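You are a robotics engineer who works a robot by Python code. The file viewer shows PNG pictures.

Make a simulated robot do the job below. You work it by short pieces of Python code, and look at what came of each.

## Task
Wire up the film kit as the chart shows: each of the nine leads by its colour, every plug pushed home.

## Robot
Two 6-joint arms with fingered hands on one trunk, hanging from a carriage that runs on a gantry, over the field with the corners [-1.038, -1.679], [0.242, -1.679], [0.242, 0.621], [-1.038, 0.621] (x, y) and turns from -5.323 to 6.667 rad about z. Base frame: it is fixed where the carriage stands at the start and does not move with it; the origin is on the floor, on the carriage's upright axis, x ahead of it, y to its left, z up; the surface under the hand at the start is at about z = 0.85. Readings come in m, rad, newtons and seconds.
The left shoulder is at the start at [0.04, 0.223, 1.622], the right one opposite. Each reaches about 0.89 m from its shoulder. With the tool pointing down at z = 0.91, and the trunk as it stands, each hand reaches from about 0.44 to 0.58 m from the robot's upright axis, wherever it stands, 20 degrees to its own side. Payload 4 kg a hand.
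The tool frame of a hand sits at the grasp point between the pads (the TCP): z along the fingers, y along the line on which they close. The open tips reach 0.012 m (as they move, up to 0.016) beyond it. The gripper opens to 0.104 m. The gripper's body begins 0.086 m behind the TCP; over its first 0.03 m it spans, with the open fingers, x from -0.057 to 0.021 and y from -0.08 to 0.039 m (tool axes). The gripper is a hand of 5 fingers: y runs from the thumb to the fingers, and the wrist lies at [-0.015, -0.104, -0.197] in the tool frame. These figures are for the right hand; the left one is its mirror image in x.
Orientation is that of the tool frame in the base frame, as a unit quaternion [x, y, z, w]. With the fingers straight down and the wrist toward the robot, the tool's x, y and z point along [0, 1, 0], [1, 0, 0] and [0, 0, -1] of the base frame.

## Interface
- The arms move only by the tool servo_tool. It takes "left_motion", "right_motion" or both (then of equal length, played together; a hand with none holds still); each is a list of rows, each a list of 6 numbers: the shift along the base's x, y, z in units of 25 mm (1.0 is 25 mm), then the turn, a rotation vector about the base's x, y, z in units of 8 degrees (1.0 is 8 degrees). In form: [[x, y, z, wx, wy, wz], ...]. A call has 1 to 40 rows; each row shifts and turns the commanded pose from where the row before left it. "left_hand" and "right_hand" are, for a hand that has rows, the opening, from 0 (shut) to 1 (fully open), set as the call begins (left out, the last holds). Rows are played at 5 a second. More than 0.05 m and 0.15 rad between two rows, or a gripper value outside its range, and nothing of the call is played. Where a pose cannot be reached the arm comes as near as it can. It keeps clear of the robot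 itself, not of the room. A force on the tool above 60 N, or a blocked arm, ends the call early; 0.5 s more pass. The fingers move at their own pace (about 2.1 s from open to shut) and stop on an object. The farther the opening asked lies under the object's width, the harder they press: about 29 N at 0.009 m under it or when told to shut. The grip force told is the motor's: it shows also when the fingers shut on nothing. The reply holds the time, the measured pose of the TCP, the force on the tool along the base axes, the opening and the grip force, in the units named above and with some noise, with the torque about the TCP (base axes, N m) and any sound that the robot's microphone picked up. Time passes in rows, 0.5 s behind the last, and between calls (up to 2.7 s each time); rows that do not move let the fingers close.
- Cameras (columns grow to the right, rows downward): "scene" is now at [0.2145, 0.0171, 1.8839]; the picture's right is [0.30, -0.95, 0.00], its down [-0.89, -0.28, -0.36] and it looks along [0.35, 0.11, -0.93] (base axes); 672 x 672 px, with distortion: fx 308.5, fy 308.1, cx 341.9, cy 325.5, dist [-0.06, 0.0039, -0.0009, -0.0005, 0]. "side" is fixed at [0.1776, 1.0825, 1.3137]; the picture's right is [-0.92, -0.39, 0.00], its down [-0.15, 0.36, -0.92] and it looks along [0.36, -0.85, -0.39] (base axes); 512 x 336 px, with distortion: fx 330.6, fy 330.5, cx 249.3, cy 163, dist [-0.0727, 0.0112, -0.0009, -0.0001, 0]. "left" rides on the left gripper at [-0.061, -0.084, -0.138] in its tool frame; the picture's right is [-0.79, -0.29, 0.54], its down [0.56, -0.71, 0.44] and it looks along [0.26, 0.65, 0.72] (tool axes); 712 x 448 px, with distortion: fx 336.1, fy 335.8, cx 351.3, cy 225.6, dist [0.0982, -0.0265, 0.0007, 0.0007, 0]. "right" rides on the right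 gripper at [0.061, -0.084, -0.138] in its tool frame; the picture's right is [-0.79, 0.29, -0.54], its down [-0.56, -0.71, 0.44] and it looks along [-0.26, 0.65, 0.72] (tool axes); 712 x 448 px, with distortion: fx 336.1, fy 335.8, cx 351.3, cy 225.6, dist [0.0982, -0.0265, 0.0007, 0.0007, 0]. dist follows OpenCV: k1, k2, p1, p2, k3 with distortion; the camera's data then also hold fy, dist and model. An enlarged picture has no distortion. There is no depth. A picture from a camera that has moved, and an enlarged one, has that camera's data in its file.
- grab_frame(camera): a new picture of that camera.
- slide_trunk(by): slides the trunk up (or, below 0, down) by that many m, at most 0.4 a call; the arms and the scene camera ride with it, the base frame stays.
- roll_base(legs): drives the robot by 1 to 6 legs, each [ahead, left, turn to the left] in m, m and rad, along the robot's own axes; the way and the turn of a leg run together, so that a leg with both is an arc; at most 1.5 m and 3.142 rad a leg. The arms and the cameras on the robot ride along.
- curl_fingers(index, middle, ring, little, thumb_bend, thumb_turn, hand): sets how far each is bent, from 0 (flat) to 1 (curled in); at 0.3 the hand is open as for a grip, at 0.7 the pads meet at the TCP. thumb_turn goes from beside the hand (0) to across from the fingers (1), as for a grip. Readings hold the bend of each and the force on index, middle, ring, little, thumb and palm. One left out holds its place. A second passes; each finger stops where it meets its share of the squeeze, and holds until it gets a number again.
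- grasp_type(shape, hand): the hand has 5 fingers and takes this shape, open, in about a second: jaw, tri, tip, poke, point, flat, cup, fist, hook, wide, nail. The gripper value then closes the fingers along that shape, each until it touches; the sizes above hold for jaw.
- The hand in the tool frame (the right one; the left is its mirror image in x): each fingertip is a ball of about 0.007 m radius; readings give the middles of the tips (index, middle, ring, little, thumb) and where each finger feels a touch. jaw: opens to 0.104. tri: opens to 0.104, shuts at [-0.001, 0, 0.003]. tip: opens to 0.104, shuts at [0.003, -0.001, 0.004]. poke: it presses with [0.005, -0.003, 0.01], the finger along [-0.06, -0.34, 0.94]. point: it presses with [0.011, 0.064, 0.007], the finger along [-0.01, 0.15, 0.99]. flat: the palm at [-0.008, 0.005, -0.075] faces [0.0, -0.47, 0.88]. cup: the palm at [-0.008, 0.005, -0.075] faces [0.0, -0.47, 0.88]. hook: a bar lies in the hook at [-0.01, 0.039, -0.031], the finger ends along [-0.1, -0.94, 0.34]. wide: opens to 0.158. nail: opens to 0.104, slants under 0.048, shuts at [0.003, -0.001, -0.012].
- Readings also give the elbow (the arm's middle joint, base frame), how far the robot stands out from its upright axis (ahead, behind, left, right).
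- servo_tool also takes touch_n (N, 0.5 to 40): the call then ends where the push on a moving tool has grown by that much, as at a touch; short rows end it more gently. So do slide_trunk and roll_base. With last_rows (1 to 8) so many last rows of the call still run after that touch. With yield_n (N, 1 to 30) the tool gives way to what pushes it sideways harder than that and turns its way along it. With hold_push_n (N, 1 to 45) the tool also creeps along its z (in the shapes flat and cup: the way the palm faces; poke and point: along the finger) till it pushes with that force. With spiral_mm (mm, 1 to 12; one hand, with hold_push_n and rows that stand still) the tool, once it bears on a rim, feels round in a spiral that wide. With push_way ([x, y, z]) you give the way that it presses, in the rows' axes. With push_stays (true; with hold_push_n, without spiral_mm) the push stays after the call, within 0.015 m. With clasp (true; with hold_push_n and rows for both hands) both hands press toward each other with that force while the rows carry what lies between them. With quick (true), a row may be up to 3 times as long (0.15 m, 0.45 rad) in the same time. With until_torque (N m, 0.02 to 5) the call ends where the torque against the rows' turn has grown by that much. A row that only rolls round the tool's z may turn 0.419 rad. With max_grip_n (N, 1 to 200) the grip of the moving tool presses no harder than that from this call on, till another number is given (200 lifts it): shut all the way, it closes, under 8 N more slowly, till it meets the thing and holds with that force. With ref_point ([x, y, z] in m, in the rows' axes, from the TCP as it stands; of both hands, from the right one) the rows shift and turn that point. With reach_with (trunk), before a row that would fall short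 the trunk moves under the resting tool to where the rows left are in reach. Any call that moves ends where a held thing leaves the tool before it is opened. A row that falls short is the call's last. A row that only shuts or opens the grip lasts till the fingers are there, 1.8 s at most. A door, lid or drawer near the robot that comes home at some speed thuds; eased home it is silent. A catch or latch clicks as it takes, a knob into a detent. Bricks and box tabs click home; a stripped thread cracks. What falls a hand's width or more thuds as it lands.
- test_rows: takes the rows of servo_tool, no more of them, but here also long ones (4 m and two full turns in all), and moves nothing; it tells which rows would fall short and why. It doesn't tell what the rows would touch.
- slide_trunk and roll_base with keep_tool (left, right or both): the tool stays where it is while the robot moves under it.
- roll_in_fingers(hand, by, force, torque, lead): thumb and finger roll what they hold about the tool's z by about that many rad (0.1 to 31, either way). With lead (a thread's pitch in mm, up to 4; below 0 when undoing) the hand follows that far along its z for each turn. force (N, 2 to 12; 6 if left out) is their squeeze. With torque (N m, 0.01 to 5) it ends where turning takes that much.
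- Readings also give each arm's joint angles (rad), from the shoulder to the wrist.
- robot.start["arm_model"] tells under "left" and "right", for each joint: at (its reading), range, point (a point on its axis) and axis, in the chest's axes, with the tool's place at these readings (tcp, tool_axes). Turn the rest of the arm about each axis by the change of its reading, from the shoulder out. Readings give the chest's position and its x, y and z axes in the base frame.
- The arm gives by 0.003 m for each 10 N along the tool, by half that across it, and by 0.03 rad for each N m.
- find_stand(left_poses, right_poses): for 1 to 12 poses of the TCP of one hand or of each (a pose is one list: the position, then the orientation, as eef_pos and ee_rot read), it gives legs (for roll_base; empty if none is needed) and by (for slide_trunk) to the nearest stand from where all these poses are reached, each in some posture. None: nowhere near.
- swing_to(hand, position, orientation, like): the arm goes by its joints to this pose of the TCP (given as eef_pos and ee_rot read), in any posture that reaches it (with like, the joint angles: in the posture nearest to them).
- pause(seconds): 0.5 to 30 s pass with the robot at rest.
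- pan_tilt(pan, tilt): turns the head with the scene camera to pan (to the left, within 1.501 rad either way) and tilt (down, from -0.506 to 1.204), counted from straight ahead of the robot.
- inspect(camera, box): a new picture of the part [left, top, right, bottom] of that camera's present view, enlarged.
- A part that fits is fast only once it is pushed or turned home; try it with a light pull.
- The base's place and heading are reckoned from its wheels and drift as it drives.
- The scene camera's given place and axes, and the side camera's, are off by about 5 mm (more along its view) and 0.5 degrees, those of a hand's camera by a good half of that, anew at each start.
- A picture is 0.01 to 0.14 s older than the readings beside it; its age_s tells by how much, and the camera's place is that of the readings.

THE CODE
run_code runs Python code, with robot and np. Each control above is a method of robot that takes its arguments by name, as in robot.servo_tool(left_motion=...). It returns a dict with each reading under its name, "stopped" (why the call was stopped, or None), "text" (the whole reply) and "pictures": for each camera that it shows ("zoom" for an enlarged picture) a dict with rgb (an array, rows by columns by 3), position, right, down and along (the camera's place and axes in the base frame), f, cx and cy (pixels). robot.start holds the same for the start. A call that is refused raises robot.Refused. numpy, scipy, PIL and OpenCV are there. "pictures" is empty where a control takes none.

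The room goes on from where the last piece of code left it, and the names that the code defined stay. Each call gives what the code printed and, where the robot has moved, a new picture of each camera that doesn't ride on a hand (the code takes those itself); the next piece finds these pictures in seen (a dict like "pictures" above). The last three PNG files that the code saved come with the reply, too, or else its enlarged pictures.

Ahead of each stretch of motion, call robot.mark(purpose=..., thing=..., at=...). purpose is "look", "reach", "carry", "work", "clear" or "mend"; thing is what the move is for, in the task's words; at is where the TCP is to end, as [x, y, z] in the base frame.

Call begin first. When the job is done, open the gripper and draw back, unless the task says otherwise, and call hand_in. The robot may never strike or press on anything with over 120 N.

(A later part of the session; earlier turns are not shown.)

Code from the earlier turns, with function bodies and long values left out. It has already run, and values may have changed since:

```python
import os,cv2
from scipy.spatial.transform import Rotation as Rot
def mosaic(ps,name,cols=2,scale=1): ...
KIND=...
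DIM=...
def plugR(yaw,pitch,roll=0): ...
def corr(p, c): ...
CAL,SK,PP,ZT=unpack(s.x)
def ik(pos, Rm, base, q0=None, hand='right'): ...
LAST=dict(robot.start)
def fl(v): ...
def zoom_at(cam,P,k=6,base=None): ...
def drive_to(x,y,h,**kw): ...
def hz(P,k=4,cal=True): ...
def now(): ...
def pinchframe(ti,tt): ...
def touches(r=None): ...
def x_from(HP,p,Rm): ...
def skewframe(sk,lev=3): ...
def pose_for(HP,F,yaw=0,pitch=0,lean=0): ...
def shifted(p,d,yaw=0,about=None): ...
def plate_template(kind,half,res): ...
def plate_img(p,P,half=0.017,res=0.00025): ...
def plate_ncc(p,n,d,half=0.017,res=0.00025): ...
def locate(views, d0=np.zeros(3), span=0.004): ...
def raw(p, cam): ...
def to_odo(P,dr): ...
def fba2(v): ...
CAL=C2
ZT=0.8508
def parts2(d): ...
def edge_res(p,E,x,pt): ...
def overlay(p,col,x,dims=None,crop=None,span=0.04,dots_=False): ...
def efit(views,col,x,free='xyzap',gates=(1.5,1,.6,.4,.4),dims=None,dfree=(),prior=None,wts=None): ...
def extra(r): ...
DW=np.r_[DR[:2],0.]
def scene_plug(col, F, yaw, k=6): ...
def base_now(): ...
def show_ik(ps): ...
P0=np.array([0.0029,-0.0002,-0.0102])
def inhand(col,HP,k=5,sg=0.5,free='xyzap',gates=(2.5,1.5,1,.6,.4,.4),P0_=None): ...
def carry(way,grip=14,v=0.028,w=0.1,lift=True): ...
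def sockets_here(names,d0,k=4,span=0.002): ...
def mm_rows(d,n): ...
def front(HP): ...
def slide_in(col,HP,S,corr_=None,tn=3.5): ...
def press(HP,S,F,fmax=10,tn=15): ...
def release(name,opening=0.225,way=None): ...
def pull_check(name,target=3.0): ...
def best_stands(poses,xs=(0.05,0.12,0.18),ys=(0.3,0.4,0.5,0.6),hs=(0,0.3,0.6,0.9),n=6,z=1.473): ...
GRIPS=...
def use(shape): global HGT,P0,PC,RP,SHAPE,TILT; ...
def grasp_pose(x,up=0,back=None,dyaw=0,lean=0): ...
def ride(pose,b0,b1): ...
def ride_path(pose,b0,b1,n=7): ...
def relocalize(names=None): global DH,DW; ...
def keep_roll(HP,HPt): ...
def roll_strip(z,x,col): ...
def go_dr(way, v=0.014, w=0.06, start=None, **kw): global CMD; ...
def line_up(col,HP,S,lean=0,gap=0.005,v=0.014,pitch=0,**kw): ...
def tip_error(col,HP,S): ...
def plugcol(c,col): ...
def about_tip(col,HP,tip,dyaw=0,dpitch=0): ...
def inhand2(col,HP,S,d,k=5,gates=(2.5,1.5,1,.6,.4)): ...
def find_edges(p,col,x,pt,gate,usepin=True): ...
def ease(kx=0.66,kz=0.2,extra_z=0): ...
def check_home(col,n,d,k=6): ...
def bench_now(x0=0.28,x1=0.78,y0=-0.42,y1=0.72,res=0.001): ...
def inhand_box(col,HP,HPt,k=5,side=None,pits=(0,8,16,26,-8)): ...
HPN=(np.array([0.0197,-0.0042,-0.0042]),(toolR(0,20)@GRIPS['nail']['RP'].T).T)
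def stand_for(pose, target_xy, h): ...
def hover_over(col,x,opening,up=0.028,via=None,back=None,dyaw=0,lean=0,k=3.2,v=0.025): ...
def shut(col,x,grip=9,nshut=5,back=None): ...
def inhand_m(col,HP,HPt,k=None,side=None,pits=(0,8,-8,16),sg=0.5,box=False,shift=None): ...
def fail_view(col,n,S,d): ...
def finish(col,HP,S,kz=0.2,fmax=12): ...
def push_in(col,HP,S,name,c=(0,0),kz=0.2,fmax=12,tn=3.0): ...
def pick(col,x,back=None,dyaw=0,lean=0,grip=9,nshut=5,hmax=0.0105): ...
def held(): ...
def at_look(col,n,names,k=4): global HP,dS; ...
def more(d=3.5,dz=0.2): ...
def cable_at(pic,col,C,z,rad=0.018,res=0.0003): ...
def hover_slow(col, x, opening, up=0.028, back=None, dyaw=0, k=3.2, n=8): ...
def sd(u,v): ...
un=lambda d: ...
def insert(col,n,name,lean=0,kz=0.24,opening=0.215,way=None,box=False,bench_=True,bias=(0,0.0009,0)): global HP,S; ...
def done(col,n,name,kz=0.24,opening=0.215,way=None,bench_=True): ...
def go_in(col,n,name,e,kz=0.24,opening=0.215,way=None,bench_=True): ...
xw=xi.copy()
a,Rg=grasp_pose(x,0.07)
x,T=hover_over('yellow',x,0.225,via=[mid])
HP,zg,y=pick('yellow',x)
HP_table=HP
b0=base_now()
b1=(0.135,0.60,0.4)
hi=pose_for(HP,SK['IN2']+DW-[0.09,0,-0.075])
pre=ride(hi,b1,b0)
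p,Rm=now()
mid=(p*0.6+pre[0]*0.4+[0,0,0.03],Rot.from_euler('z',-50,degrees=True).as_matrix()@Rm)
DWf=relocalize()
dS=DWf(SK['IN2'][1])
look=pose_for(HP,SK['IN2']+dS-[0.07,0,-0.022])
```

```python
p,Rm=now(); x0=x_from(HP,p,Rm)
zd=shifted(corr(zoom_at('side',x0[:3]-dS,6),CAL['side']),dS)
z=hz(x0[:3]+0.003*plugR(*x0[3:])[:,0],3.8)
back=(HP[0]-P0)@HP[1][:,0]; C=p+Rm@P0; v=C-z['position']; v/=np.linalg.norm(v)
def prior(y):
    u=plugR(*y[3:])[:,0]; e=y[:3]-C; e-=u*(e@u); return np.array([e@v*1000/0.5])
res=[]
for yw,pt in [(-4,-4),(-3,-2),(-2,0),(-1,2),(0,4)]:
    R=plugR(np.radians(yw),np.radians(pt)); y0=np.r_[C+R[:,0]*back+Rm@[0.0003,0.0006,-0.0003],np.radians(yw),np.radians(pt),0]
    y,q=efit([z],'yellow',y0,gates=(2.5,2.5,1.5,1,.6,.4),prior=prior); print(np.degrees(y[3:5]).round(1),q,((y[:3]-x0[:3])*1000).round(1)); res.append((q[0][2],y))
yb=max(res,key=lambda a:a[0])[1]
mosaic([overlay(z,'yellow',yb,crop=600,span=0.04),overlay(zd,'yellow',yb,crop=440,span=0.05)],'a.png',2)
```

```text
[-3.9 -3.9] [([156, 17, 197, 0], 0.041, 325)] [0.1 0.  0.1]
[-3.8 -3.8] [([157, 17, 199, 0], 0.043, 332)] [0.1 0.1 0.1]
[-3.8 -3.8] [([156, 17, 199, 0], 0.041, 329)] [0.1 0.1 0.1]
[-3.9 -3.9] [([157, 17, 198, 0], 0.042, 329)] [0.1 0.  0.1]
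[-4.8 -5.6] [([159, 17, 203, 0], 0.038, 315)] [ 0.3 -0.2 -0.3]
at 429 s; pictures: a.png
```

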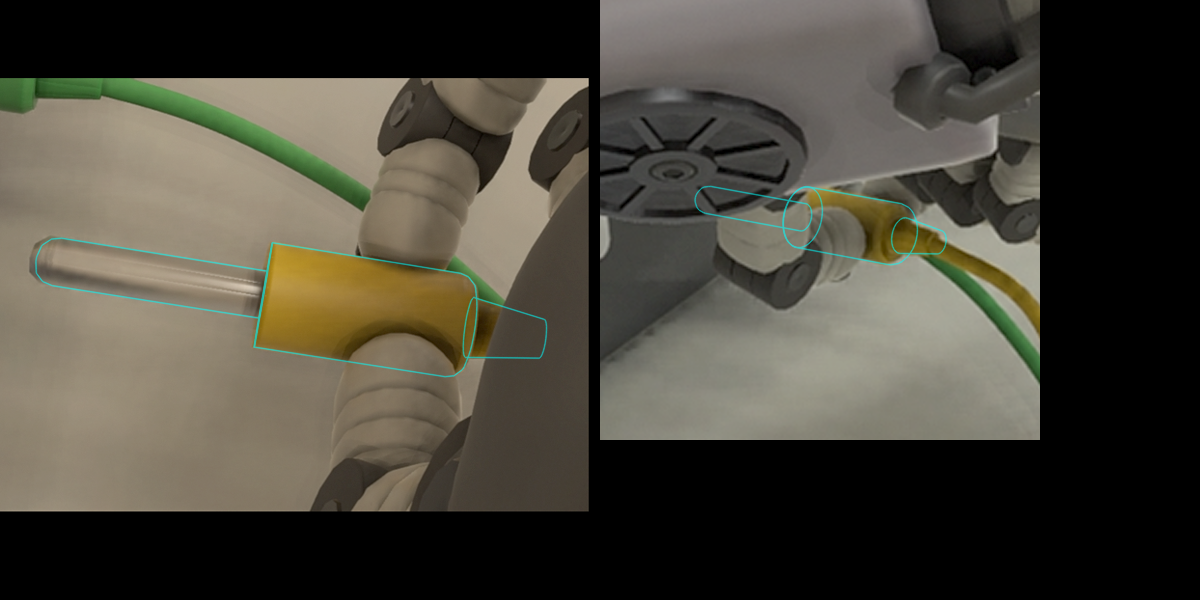

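```python
ims=[]
for pt in (-8,-4,0,3,6,9,12):
    yw=-3.8+0.5*(pt+3.8); R=plugR(np.radians(yw),np.radians(pt)); y0=np.r_[C+R[:,0]*back+Rm@[0.0003,0.0006,-0.0003],np.radians(yw),np.radians(pt),0]
    y,q=efit([z],'yellow',y0,free='xyza',gates=(2.5,1.5,1.2,1,.6,.4),prior=prior); u=plugR(*y[3:])[:,0]; e=y[:3]-C
    print(pt,np.degrees(y[3:5]).round(1),q,'off',(Rm.T@(e-u*(e@u))*1000).round(1),round(e@u*1000,1)); ims.append(overlay(z,'yellow',y,crop=600,span=0.04)[190:410])
mosaic(ims[1:],'a.png',2)
```

```text
-8 [-6.1 -8. ] [([157, 17, 203, 0], 0.031, 334)] off [ 0.3  0.6 -0.3] 18.6
-4 [-3.9 -4. ] [([159, 16, 204, 0], 0.041, 340)] off [ 0.2  0.6 -0.2] 18.8
0 [-1.8  0. ] [([156, 15, 203, 34], 0.057, 361)] off [ 0.2  0.8 -0. ] 18.7
3 [-0.2  3. ] [([155, 17, 212, 43], 0.081, 315)] off [0.2 0.8 0. ] 19.1
6 [1.4 6. ] [([156, 14, 210, 3], 0.092, 219)] off [ 0.3  0.7 -0.2] 18.8
9 [3. 9.] [([152, 8, 198, 8], 0.09, 202)] off [ 0.3  0.8 -0.1] 18.6
12 [ 4.6 12. ] [([148, 8, 192, 9], 0.112, 183)] off [ 0.3  0.7 -0.3] 18.6
at 429 s; pictures: a.png
```

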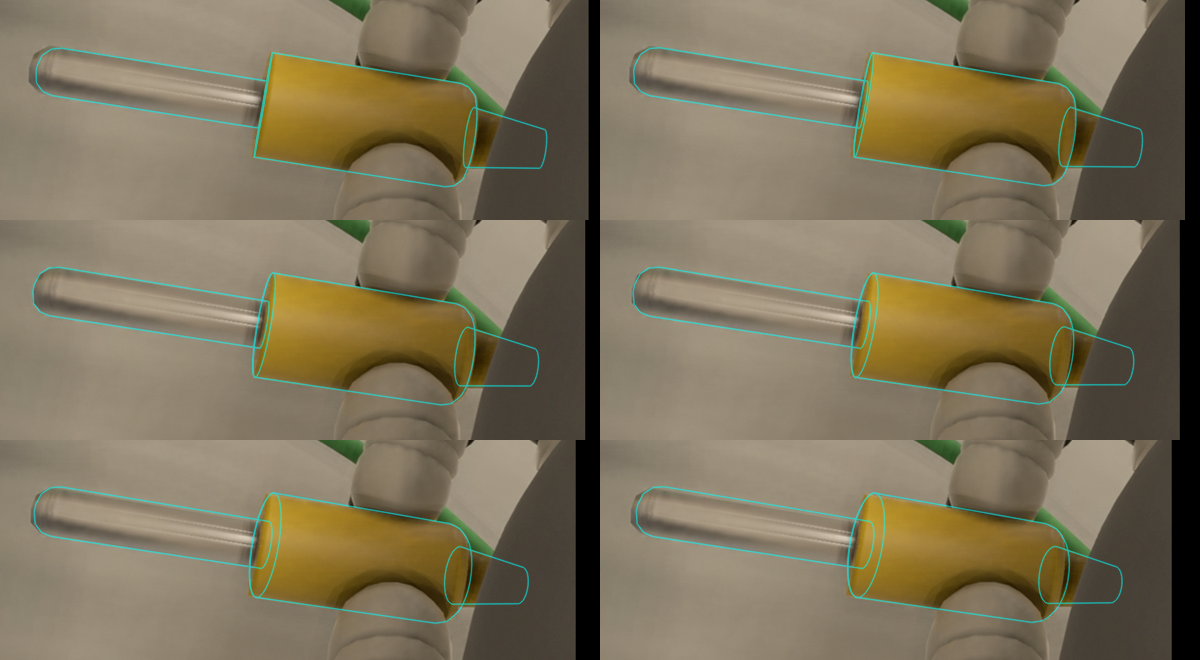

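```python
def inhand_s(col,HP,HPt,pits=(-3,-1.5,0,1.5,3),k=None):
    p,Rm=now(); x0=x_from(HP,p,Rm); d=DIM[KIND[col]]; z=hz(x0[:3]+(d['pl']-0.024)/2*plugR(*x0[3:])[:,0],k or (5 if d['pl']<.02 else 3.8))
    back=(HP[0]-P0)@HP[1][:,0]; C=p+Rm@P0; v=C-z['position']; v/=np.linalg.norm(v); Rt=Rm@keep_roll(HP,HPt)[1]; res=[]
    def prior(y):
        u=plugR(*y[3:])[:,0]; e=y[:3]-C; e-=u*(e@u); return np.array([e@v*1000/0.5])
    for pit in pits:
        e=Rot.from_matrix(Rt).as_euler('ZYX'); y0=np.r_[0,0,0,e[0]+np.radians(pit*0.53),-e[1]+np.radians(pit),e[2]]; y0[:3]=C+plugR(*y0[3:])[:,0]*back+Rm@[0.0002,0.0007,-0.0002]
        y,q=efit([z],col,y0,free='xyza',gates=(2.5,1.5,1.2,1,.6,.4),prior=prior); res.append((q[0][2],y,q))
    print([(b[0],b[2][0][0][-1],np.degrees(b[1][3:5]).round(1).tolist()) for b in res])
    _,y,q=max(res,key=lambda a:a[0])
    return keep_roll((Rm.T@(y[:3]-p),Rm.T@plugR(*y[3:])),HPt),z,y
HP,z,x=inhand_s('yellow',HP,HP_table,pits=(0,2,3,4,5,6))
S=SK['IN2']+dS+[0,0.0009,0]
line_up('yellow',HP,S,lean=2,gap=0.005)
HP,z,x=inhand_s('yellow',HP,HP_table); e,yw,pt=tip_error('yellow',HP,S); fail_view('yellow','IN2',S,dS)
```

```text
[(352, 0, [-4.1, -4.3]), (336, 0, [-3.0, -2.3]), (346, 19, [-2.5, -1.3]), (359, 31, [-1.9, -0.3]), (356, 42, [-1.4, 0.7]), (347, 42, [-0.9, 1.7])]
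[(325, 0, [-1.8, -3.2]), (288, 13, [-0.9, -1.7]), (311, 28, [-0.1, -0.2]), (281, 22, [0.9, 1.3]), (292, 43, [1.7, 2.8])]
tip-S [-4.3 -1.2 -2.3] yaw,pitch -1.7 -3.0 reading-cmd [-3.2 -0.1 -0.5]
at 430 s; pictures: scene, side, a.png
```

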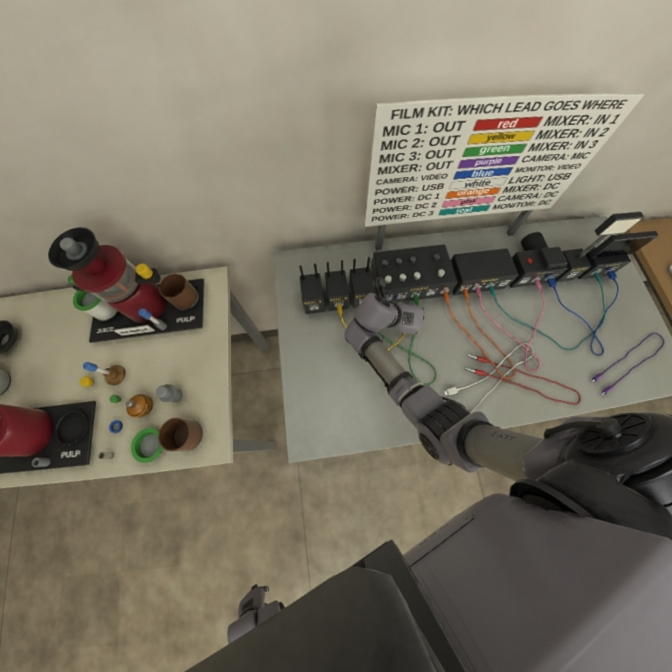

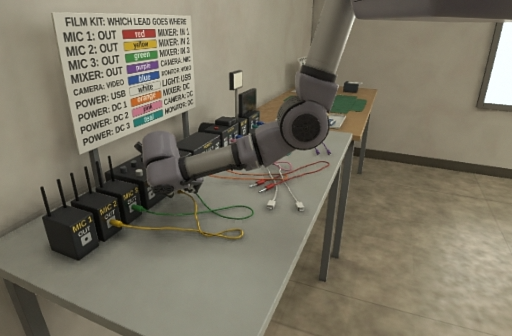

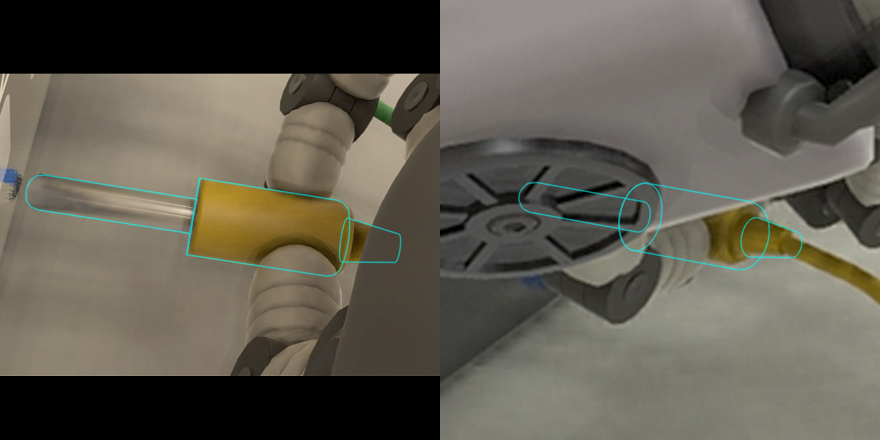

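```python
print(LAST['right_force'],LAST['right_finger forces'])
HP,z,x=inhand_s('yellow',HP,HP_table,pits=(2,)); e,yw,pt=tip_error('yellow',HP,S)
ok=go_in('yellow','IN2','MIXER IN 2',e,opening=0.215); print(ok)
```

```text
[0.7, -0.1, -0.1] [5.7, 0.0, 0.0, 0.0, 6.0, 0.1]
[(304, 18, [-0.6, -1.2])]
tip-S [-4.5 -0.1 -0.5] yaw,pitch -0.5 -1.0 reading-cmd [-3.2 -0.1 -0.5]
slid: front-S [-19.2   0.6  -0.6] depth 10.8 force [-1.4, -0.4, 0.6] grip 9.5 True []
pressed: front-S [ 1.1 -1.1 -0.7] force [-10.0, -1.4, -1.6] grip 14.2 False []
more [-14.5, -1.0, -0.8] 13.9 ['heard: snap']
eased [-0.9, -1.1, 0.2] []
t 443.0 stop None eef_pos=[0.666, 0.4136, 0.935] force=[0.3, 0.6, -0.4] width=0.0225 gripper_force=0.1 finger forces=[0.0, 0.1, 0.0, 0.0, 0.0, 0.0]
[]
home: front-S [-0.2  1.3 -0.4] [-1.4 -2.1] [([227, 53, 0, 0], 0.046, 241)]
True
at 443 s; pictures: scene, side, a.png, top.png
```

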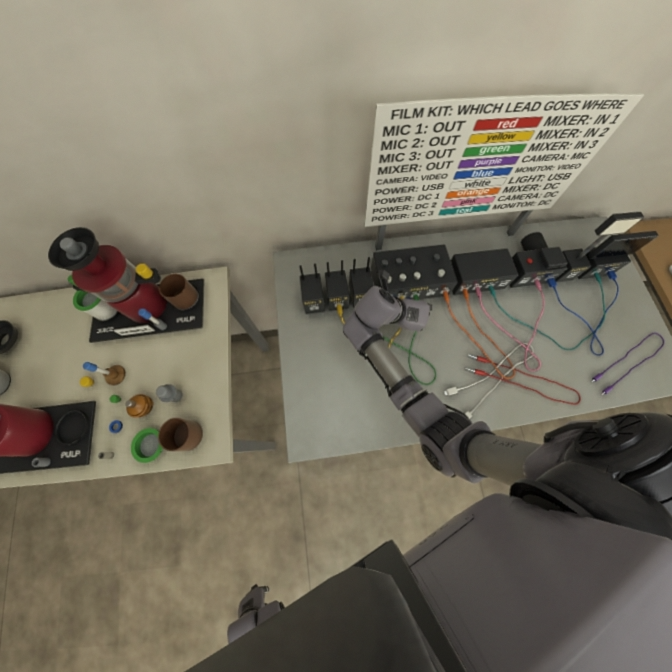

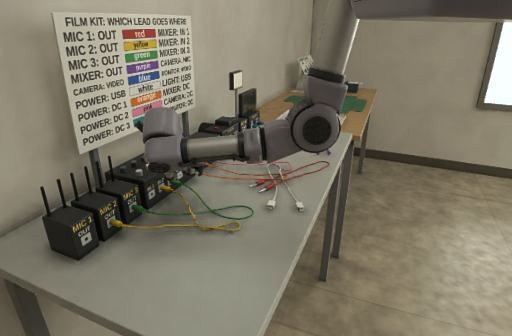

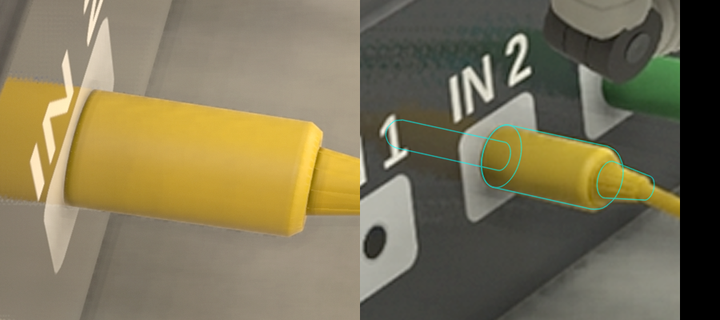

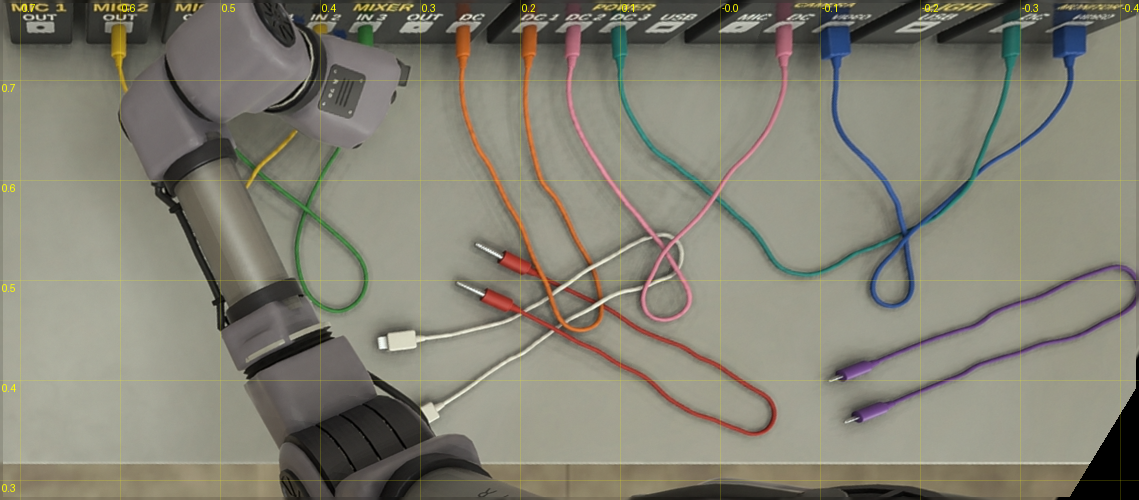

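```python
xo,q,z=scene_plug('red',np.array([0.487,0.237])+DW[:2],62); print(xo,np.degrees(xo[3]),q)
xi,q,z2=scene_plug('red',np.array([0.524,0.217])+DW[:2],62); print(xi,np.degrees(xi[3]),q)
print(plugR(xo[3],0).T@(xi[:3]-xo[:3]))
za=zoom_at('scene',np.array([0.48,0.16,ZT])+DW,5); zb=zoom_at('side',np.array([0.48,0.16,ZT]),5)
mosaic([za['rgb'],zb['rgb'],overlay(z,'red',xo,crop=500,span=0.06),overlay(z2,'red',xi,crop=500,span=0.06)],'a.png',2,0.95)
```

```text
[0.4831 0.2408 0.8578 1.1513 0.     0.    ] 65.96717575404861 [([139, 28, 68, 26], 0.153, 106)]
[0.5207 0.2231 0.8578 1.1066 0.     0.    ] 63.40423752874555 [([140, 26, 56, 24], 0.114, 128)]
[-0.0009 -0.0415  0.    ]
at 443 s; pictures: a.png
```

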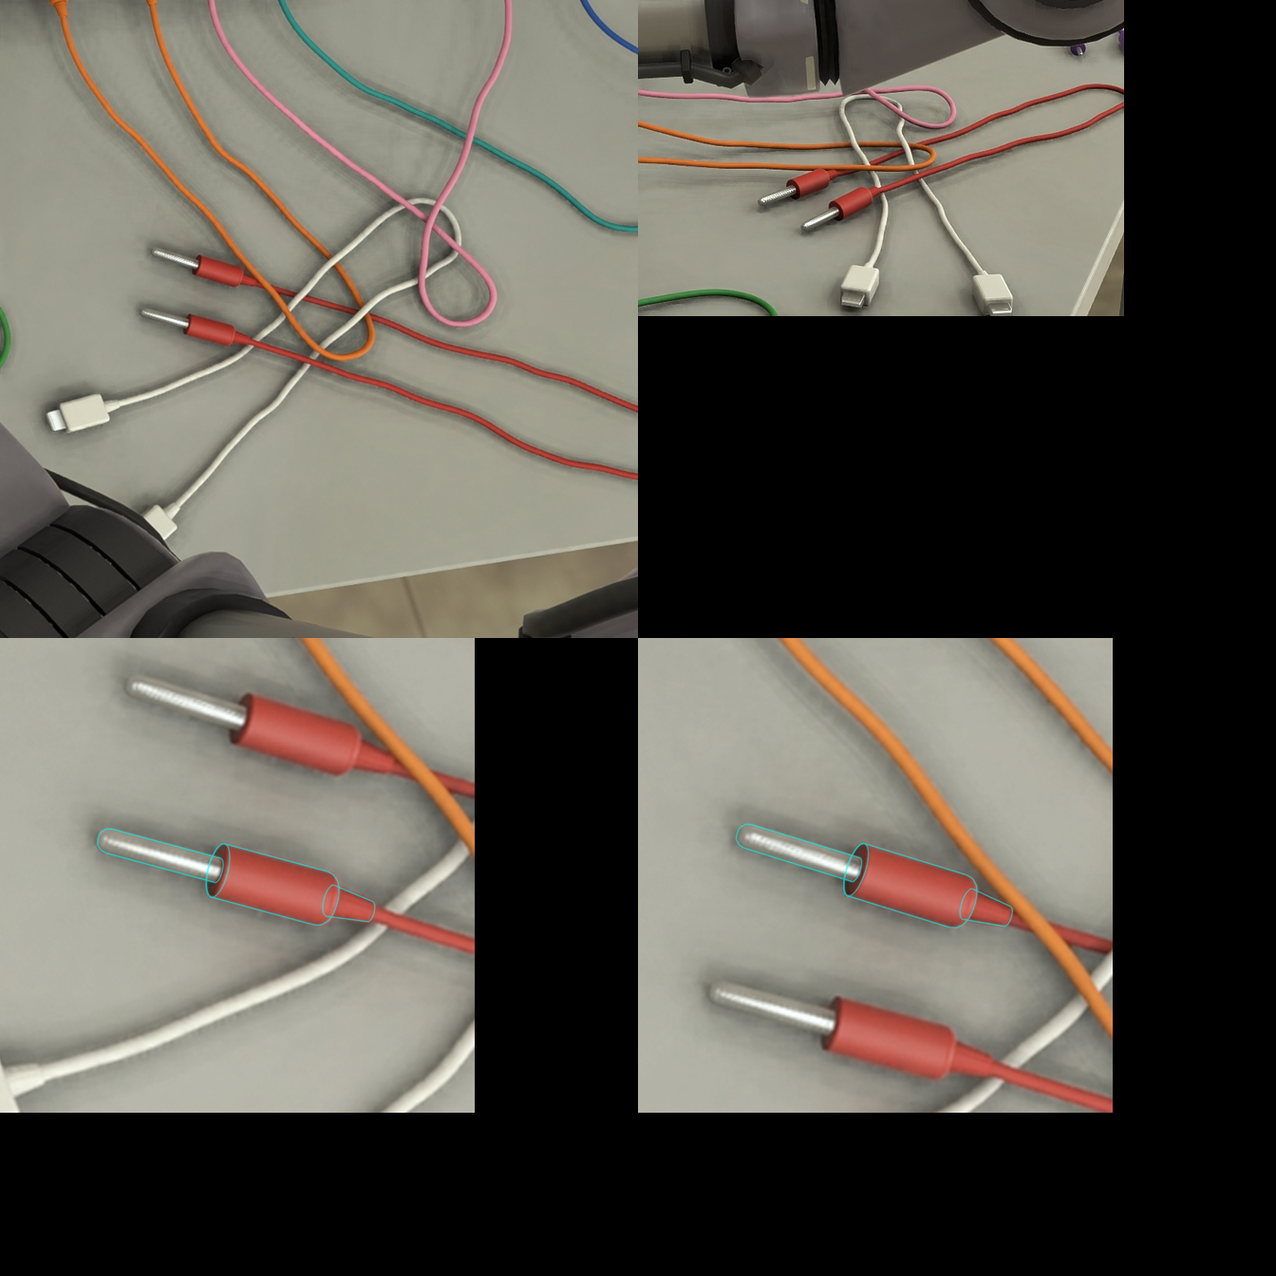

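```python
za=zoom_at('scene',np.array([0.49,0.15,ZT+0.005])+DW,12); zb=zoom_at('side',np.array([0.49,0.15,ZT+0.005]),12); zc=zoom_at('scene',np.array([0.52,0.065,ZT+0.005])+DW,12)
ims=[za['rgb'],zc['rgb'],zb['rgb']]
try:
    zh=hz(np.array([0.5,0.14,ZT]),6); ims.append(zh['rgb'])
except Exception as e: print(e)
mosaic(ims,'a.png',2,0.95)
```

```text
at 443 s; pictures: a.png
```

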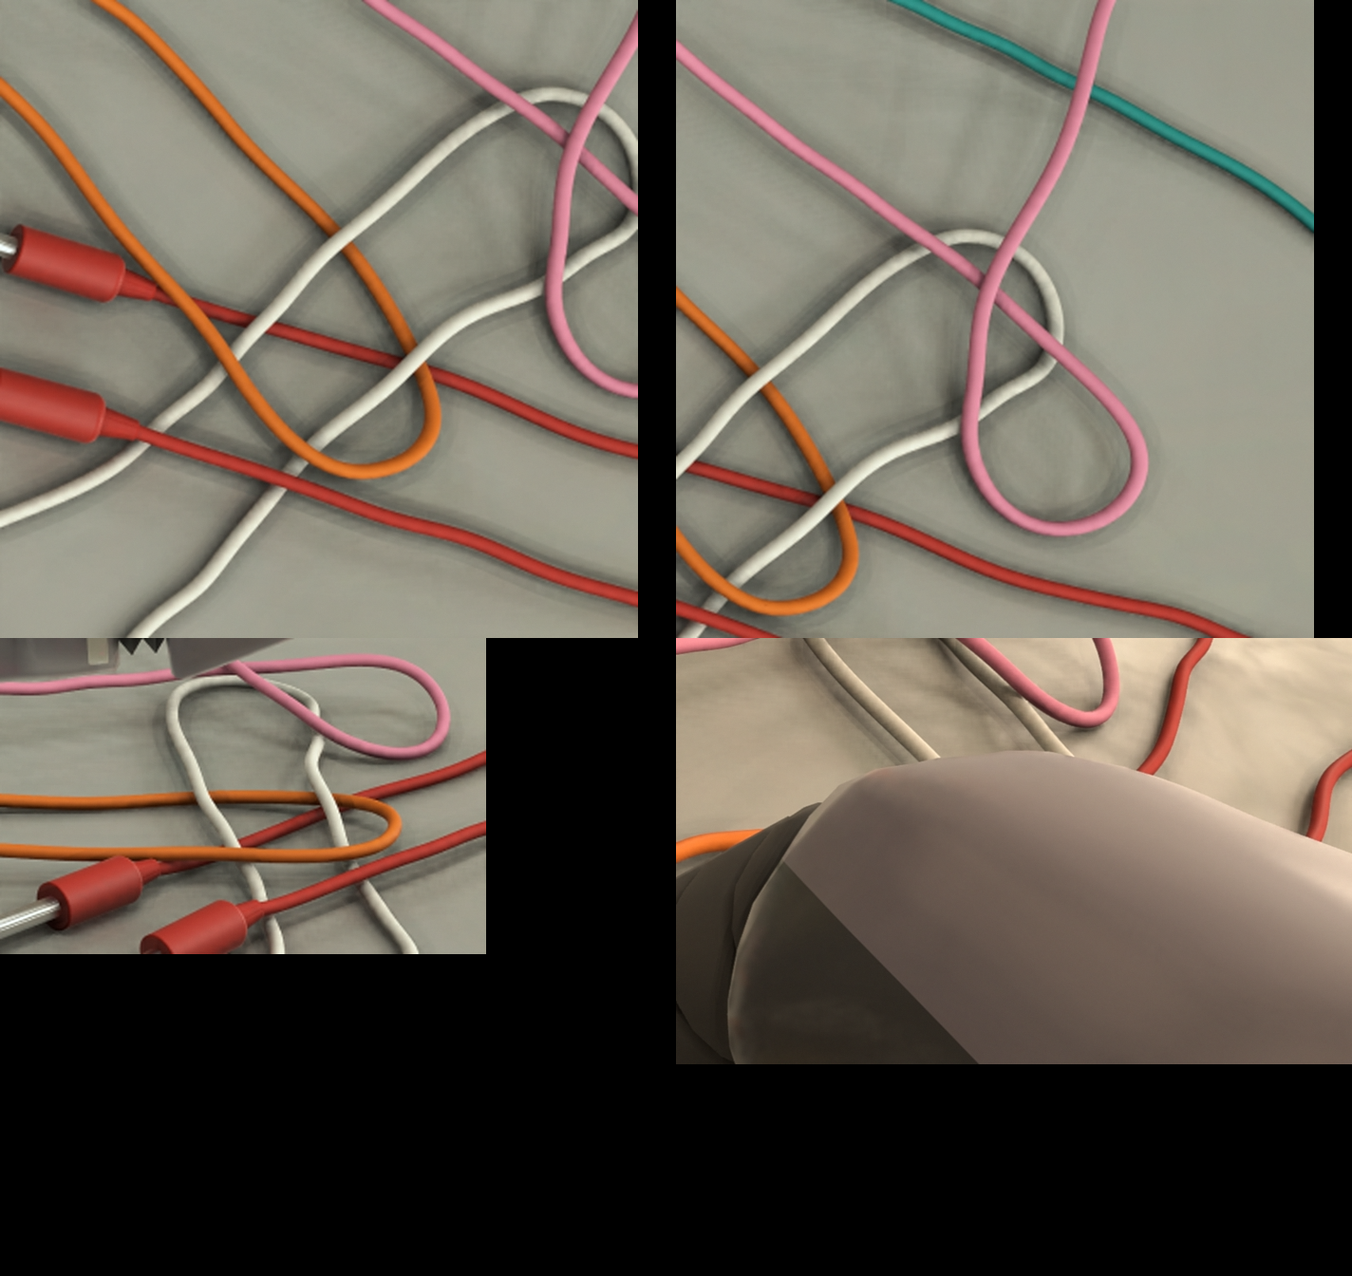

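```python
xA,q,zA=scene_plug('white',np.array([0.441,0.335])+DW[:2],92); print(xA,np.degrees(xA[3]),q)
ims=[overlay(zA,'white',xA,crop=420,span=0.035)]
for P in ([0.441,0.335,ZT+0.005],[0.356,0.312,ZT+0.005],SK['PUSB'],SK['LUSB']):
    z_=zoom_at('side',np.array(P),24); ims.append(cv2.resize(z_['rgb'],(640,420)))
z_=zoom_at('scene',SK['PUSB']+DW,24); ims.append(cv2.resize(z_['rgb'],(420,420)))
mosaic(ims,'a.png',3,0.7); print(GRIPS)
```

```text
[0.4363 0.3346 0.8558 1.6823 0.     0.    ] 96.38713790804248 [([136, 28, 58], 0.101, 128)]
{'nail': {'PC': array([ 0.0035, -0.001 , -0.0122]), 'RP': array([[ 0.9703,  0.2416, -0.0127],
       [-0.2419,  0.969 , -0.0508],
       [ 0.    ,  0.0523,  0.9986]]), 'TILT': 20, 'H': 0.0083, 'P0': array([ 0.0029, -0.0002, -0.0102])}, 'tip': {'PC': array([ 0.0033, -0.0018,  0.0033]), 'RP': array([[ 0.9744,  0.2249, -0.0051],
       [-0.225 ,  0.9741, -0.0221],
       [ 0.    ,  0.0227,  0.9997]]), 'TILT': 23, 'H': 0.0075, 'P0': array([ 0.0025, -0.0012,  0.0046])}}
at 443 s; pictures: a.png
```

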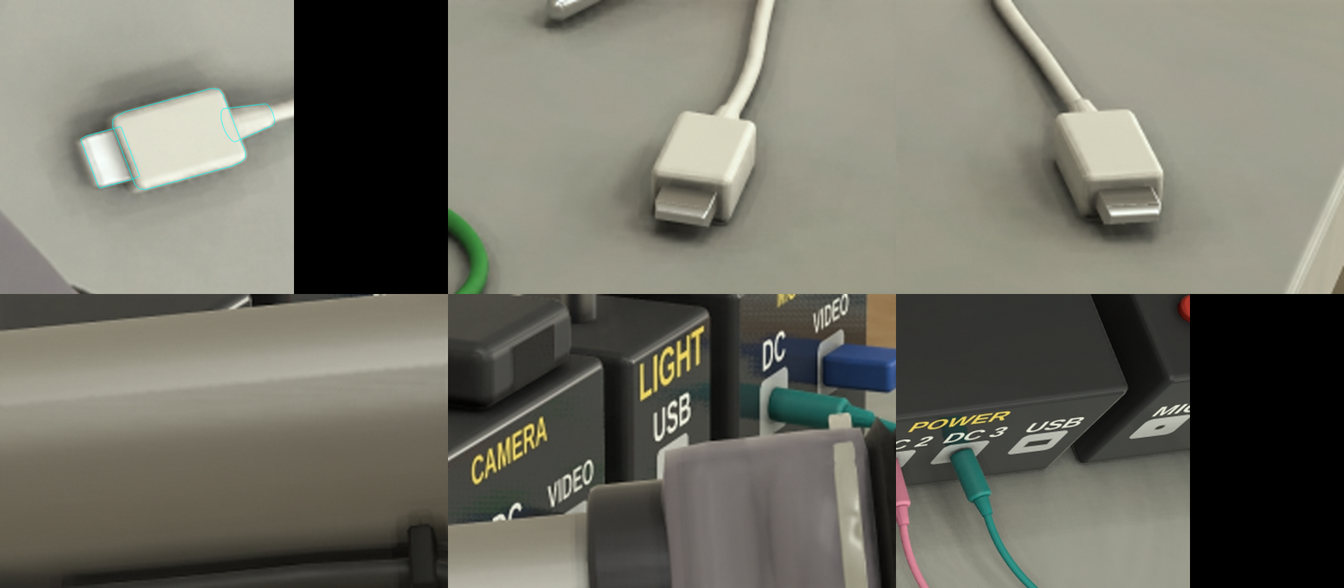

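```python
xw=xA.copy(); xw[:3]-=DWf(xA[1])
zs=corr(zoom_at('side',xw[:3]-[0,0.008,0],6),CAL['side']); zc=shifted(zA,-DWf(xA[1]))
y,q,d=efit([zs],'white',xw,free='xya',gates=(3,2,1.5,1,.8),dfree=('w','h','pw')); print(y,q,d)
g=grasp_pose(xw,0.0); top=pose_for(HPN,[0.43,0.52,1.12],yaw=90)
best_stands([g,top],xs=(-0.2,-0.15,-0.1,-0.05,0.0),ys=(0.4,0.47,0.54,0.61),hs=(0.1,0.25,0.4,0.55,0.7),n=8)
mosaic([overlay(zs,'white',y,crop=330,span=0.03)],'a.png',1)
```

```text
[0.4379 0.3338 0.8558 1.6834 0.     0.    ] [([117, 0, 33], 0.038, 118)] {'w': 0.008839611247503177, 'h': 0.006164480986262482, 'L': 0.026, 'pw': 0.0059627870174069975, 'ph': 0.00225, 'pl': 0.009, 'b': 0.002, 'r1': 0.004, 'r2': 0.0026}
(0.45, -0.2, 0.4, 0.55, [[0.1, 0.3, 1.2, 0.1, -0.6, 0.8], [0.3, -0.2, 1.7, -0.4, -1.4, 0.9]])
(0.41, -0.2, 0.47, 0.4, [[0.2, 0.2, 1.1, 0.3, -0.6, 0.5], [0.3, -0.2, 1.7, -0.3, -1.4, 0.7]])
(0.39, -0.2, 0.54, 0.25, [[0.3, 0.2, 0.9, 0.5, -0.6, 0.2], [0.4, -0.2, 1.7, -0.2, -1.4, 0.6]])
(0.38, -0.2, 0.61, 0.25, [[0.4, 0.4, 0.8, 0.7, -0.6, 0.0], [0.3, -0.0, 1.8, -0.0, -1.4, 0.6]])
(0.32, -0.2, 0.54, 0.4, [[0.1, 0.4, 1.1, 0.5, -0.6, 0.4], [0.3, 0.0, 1.8, -0.1, -1.4, 0.7]])
(0.3, -0.2, 0.47, 0.55, [[-0.0, 0.4, 1.2, 0.3, -0.5, 0.7], [0.2, 0.0, 1.9, -0.2, -1.5, 0.9]])
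(0.3, -0.2, 0.4, 0.7, [[-0.1, 0.4, 1.3, 0.1, -0.5, 1.1], [0.2, 0.0, 1.9, -0.3, -1.5, 1.0]])
(0.28, -0.15, 0.61, 0.1, [[0.3, 0.2, 1.0, 0.6, -0.7, 0.0], [0.3, -0.3, 1.8, -0.2, -1.4, 0.4]])
at 443 s; pictures: a.png
```

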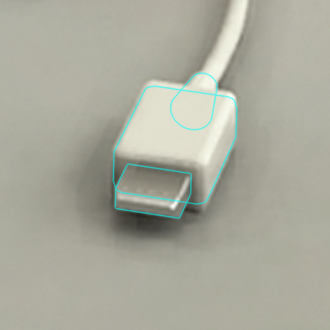

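```python
DIM['usb'].update(w=0.0095,h=0.00588,L=0.0277,pl=0.0088,b=0.00185)
xA,q,zA=scene_plug('white',xA[:2],96.4); print(xA,q); xw=xA.copy(); xw[:3]-=DWf(xA[1])
b1=(-0.17,0.56,0.38); print(ik(*grasp_pose(xw),b1+(1.473,)),ik(*top,b1+(1.473,)))
robot.mark(purpose='reach',thing='first white plug',at=fl(grasp_pose(xw)[0]))
drive_to(*b1); DWf=relocalize()
x=xw.copy(); x[:3]+=DWf(xw[1])
x,T=hover_over('white',x,0.27); mosaic([T[0],T[1]['rgb']],'a.png',2,0.8)
```

```text
[0.4353 0.3369 0.8567 1.699  0.     0.    ] [([84, 25, 25], 0.188, 45)]
(array([ 0.0399,  0.4046,  0.    ,  1.1869,  0.5461, -0.5735,  0.3901]), 1.231447873151306e-10) (array([ 0.1987, -0.0027,  0.    ,  1.9562, -0.1183, -1.4724,  0.7209]), 8.068679422644095e-13)
t 445.4 stop None eef_pos=[0.3495, 0.3608, 0.9335] force=[-0.8, 0.0, -0.4] width=0.0225 robot x, y, heading=[-0.1725, 0.5609, 0.381]
drift [-2.5  0.9  0. ] heading 0.0008 n 6
hover fit [1.7 0.5 0. ] 95.8 [([188, 28, 87], 0.091, 187)] width 0.0277
at 449 s; pictures: scene, side, a.png
```

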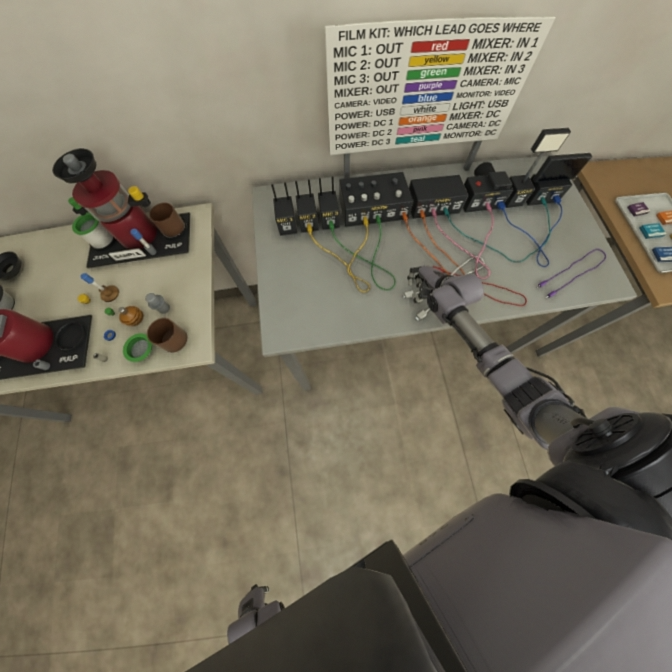

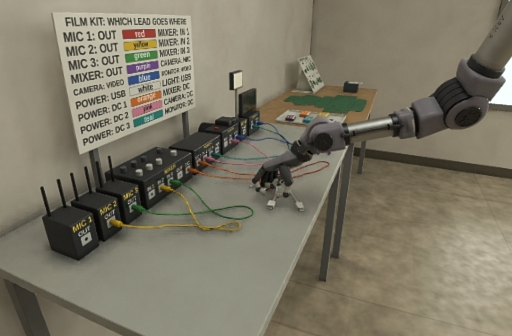

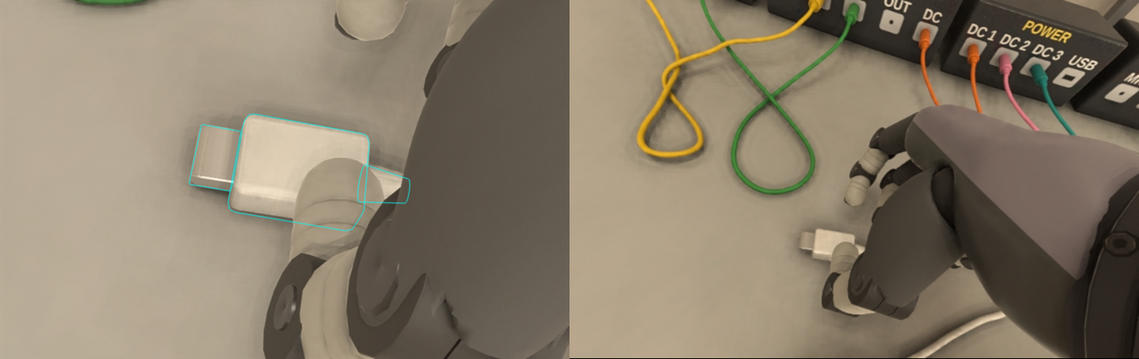

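```python
z=hz(x[:3]-0.008*plugR(x[3],0)[:,0],5); y,q,d=efit([z],'white',x,free='xya',gates=(1.5,1,.6,.4,.4),dfree=('w','L','pl','pw')); print(y,q,d)
if q[0][2]>170 and abs(d['w']-0.0095)<0.001 and abs(d['pl']-0.0088)<0.0015: DIM['usb'].update({k:round(d[k],5) for k in ('w','L','pl','pw')}); x=y
o1=overlay(z,'white',x)
HP,zg,y=pick('white',x,back=0.018); HP_table=HP
mosaic([o1,overlay(zg,'white',y)],'a.png',2,0.8)
```

```text
[0.436  0.3371 0.8567 1.6902 0.     0.    ] [([207, 30, 93], 0.027, 289)] {'w': 0.009079226406840127, 'h': 0.00588, 'L': 0.027970840529402168, 'pw': 0.0061274728202430585, 'ph': 0.00225, 'pl': 0.009027876964138716, 'b': 0.00185, 'r1': 0.004, 'r2': 0.0026}
down: tips above bench [6.9 7.7] [0.2, 0.0, 0.0, 0.0, 0.2, 0.0] True
t 453.6 stop None eef_pos=[0.4396, 0.3203, 0.8443] force=[-1.5, 0.8, 5.0] width=0.0137 gripper_force=8.6 finger forces=[7.5, 0.0, 0.0, 0.0, 10.7, 0.0]
gripped [ 0.0209 -0.0055 -0.0062] [ 0.9082 -0.2495  0.336 ] [([172, 11, 93], 0.04, 236)] [array([ 0.0034,  0.0071, -0.0101]), array([ 0.001 , -0.0121, -0.01  ])] tips [0.0062 0.0067]
at 454 s; pictures: scene, side, a.png
```

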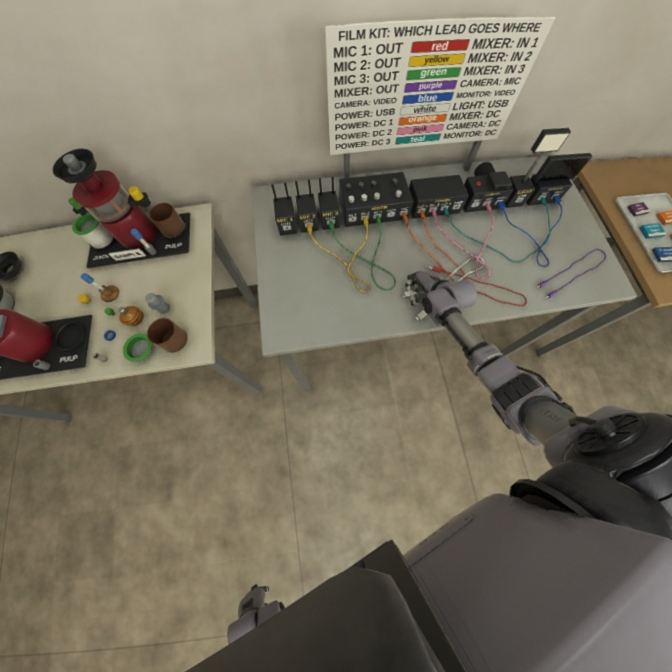

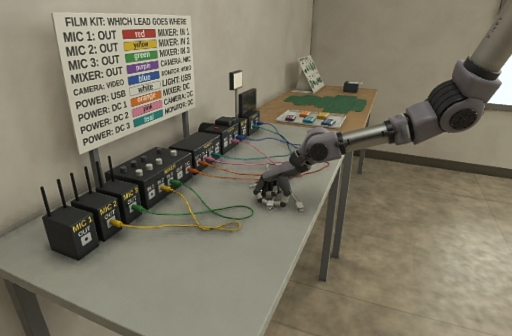

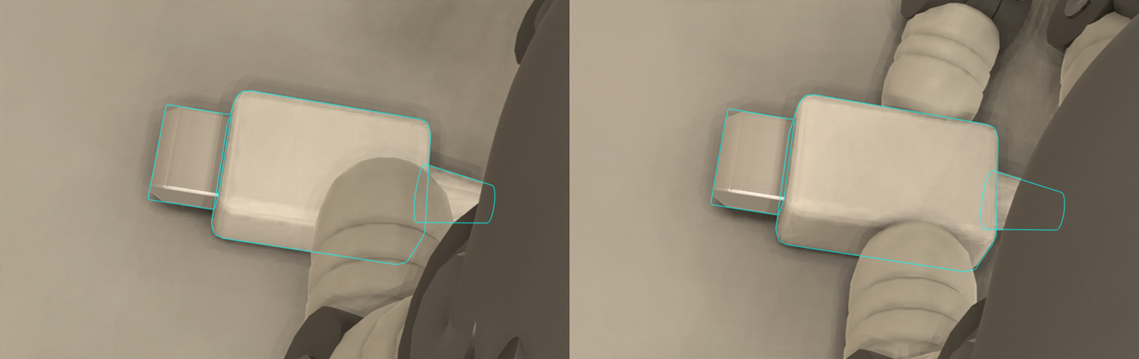

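```python
p,Rm=now(); F=front(HP)
w1=pose_for(HP,F+[-0.012,0.09,0.05],yaw=96); w2=pose_for(HP,[0.425,0.56,1.05],yaw=88)
robot.mark(purpose='carry',thing='white lead out from under the red and orange leads',at=fl(w2[0]))
r=carry([w1,w2],v=0.022); print(held()); bench_now(y0=-0.2,y1=0.7,res=0.0008)
za=zoom_at('side',np.array([0.45,0.28,ZT+0.06]),3); mosaic([za['rgb']],'a.png',1,1.5)
```

```text
t 457.7 stop None eef_pos=[0.426, 0.5438, 1.0384] force=[0.3, -0.5, 0.0] width=0.0116 gripper_force=6.5 finger forces=[6.6, 0.0, 0.0, 0.0, 6.5, 0.0]
True
at 458 s; pictures: scene, side, top.png, a.png
```

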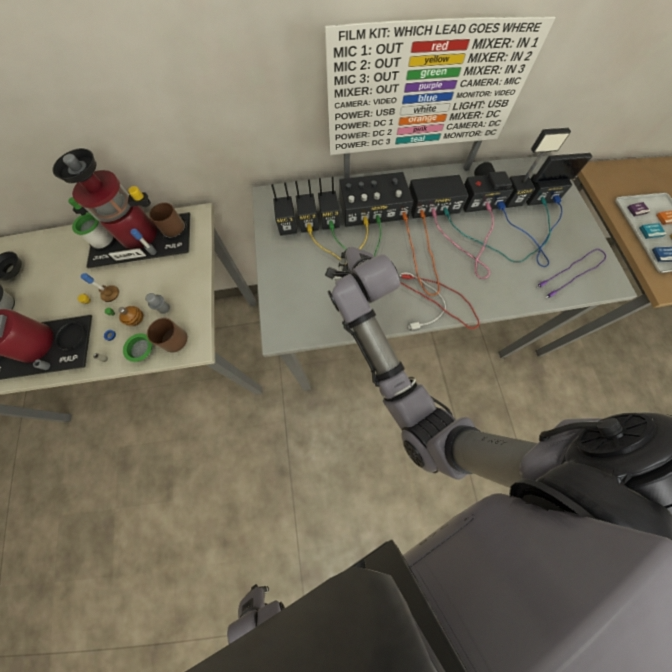

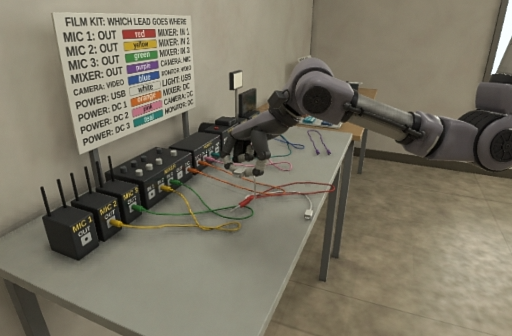

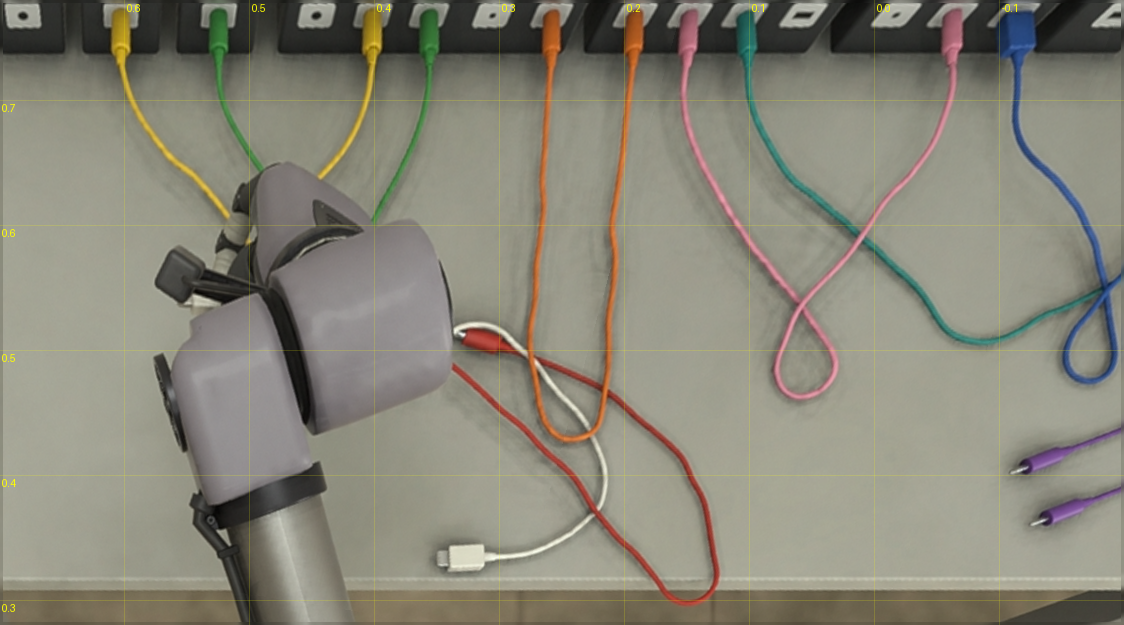

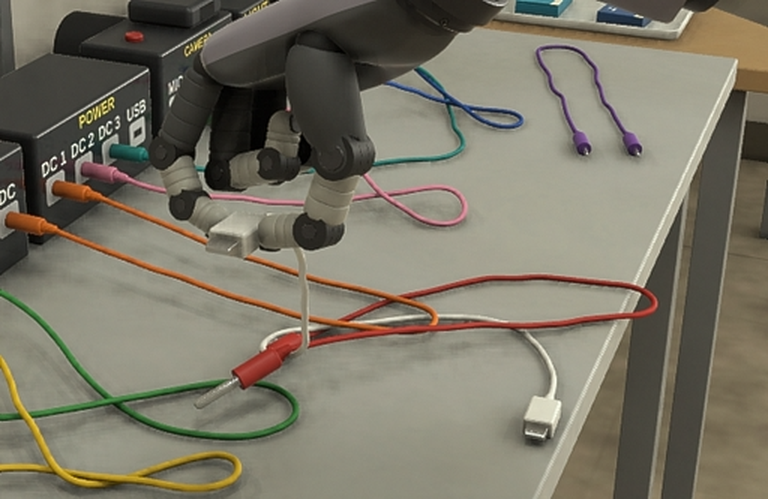

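```python
za=zoom_at('side',np.array([0.46,0.36,ZT+0.03]),6); zb=zoom_at('scene',np.array([0.47,0.29,ZT+0.01])+DW,7)
hr=robot.grab_frame(camera='right')['pictures']['right']['rgb']
mosaic([cv2.resize(za['rgb'],None,fx=1.4,fy=1.4),zb['rgb'],hr],'a.png',2,1)
```

```text
at 458 s; pictures: a.png
```

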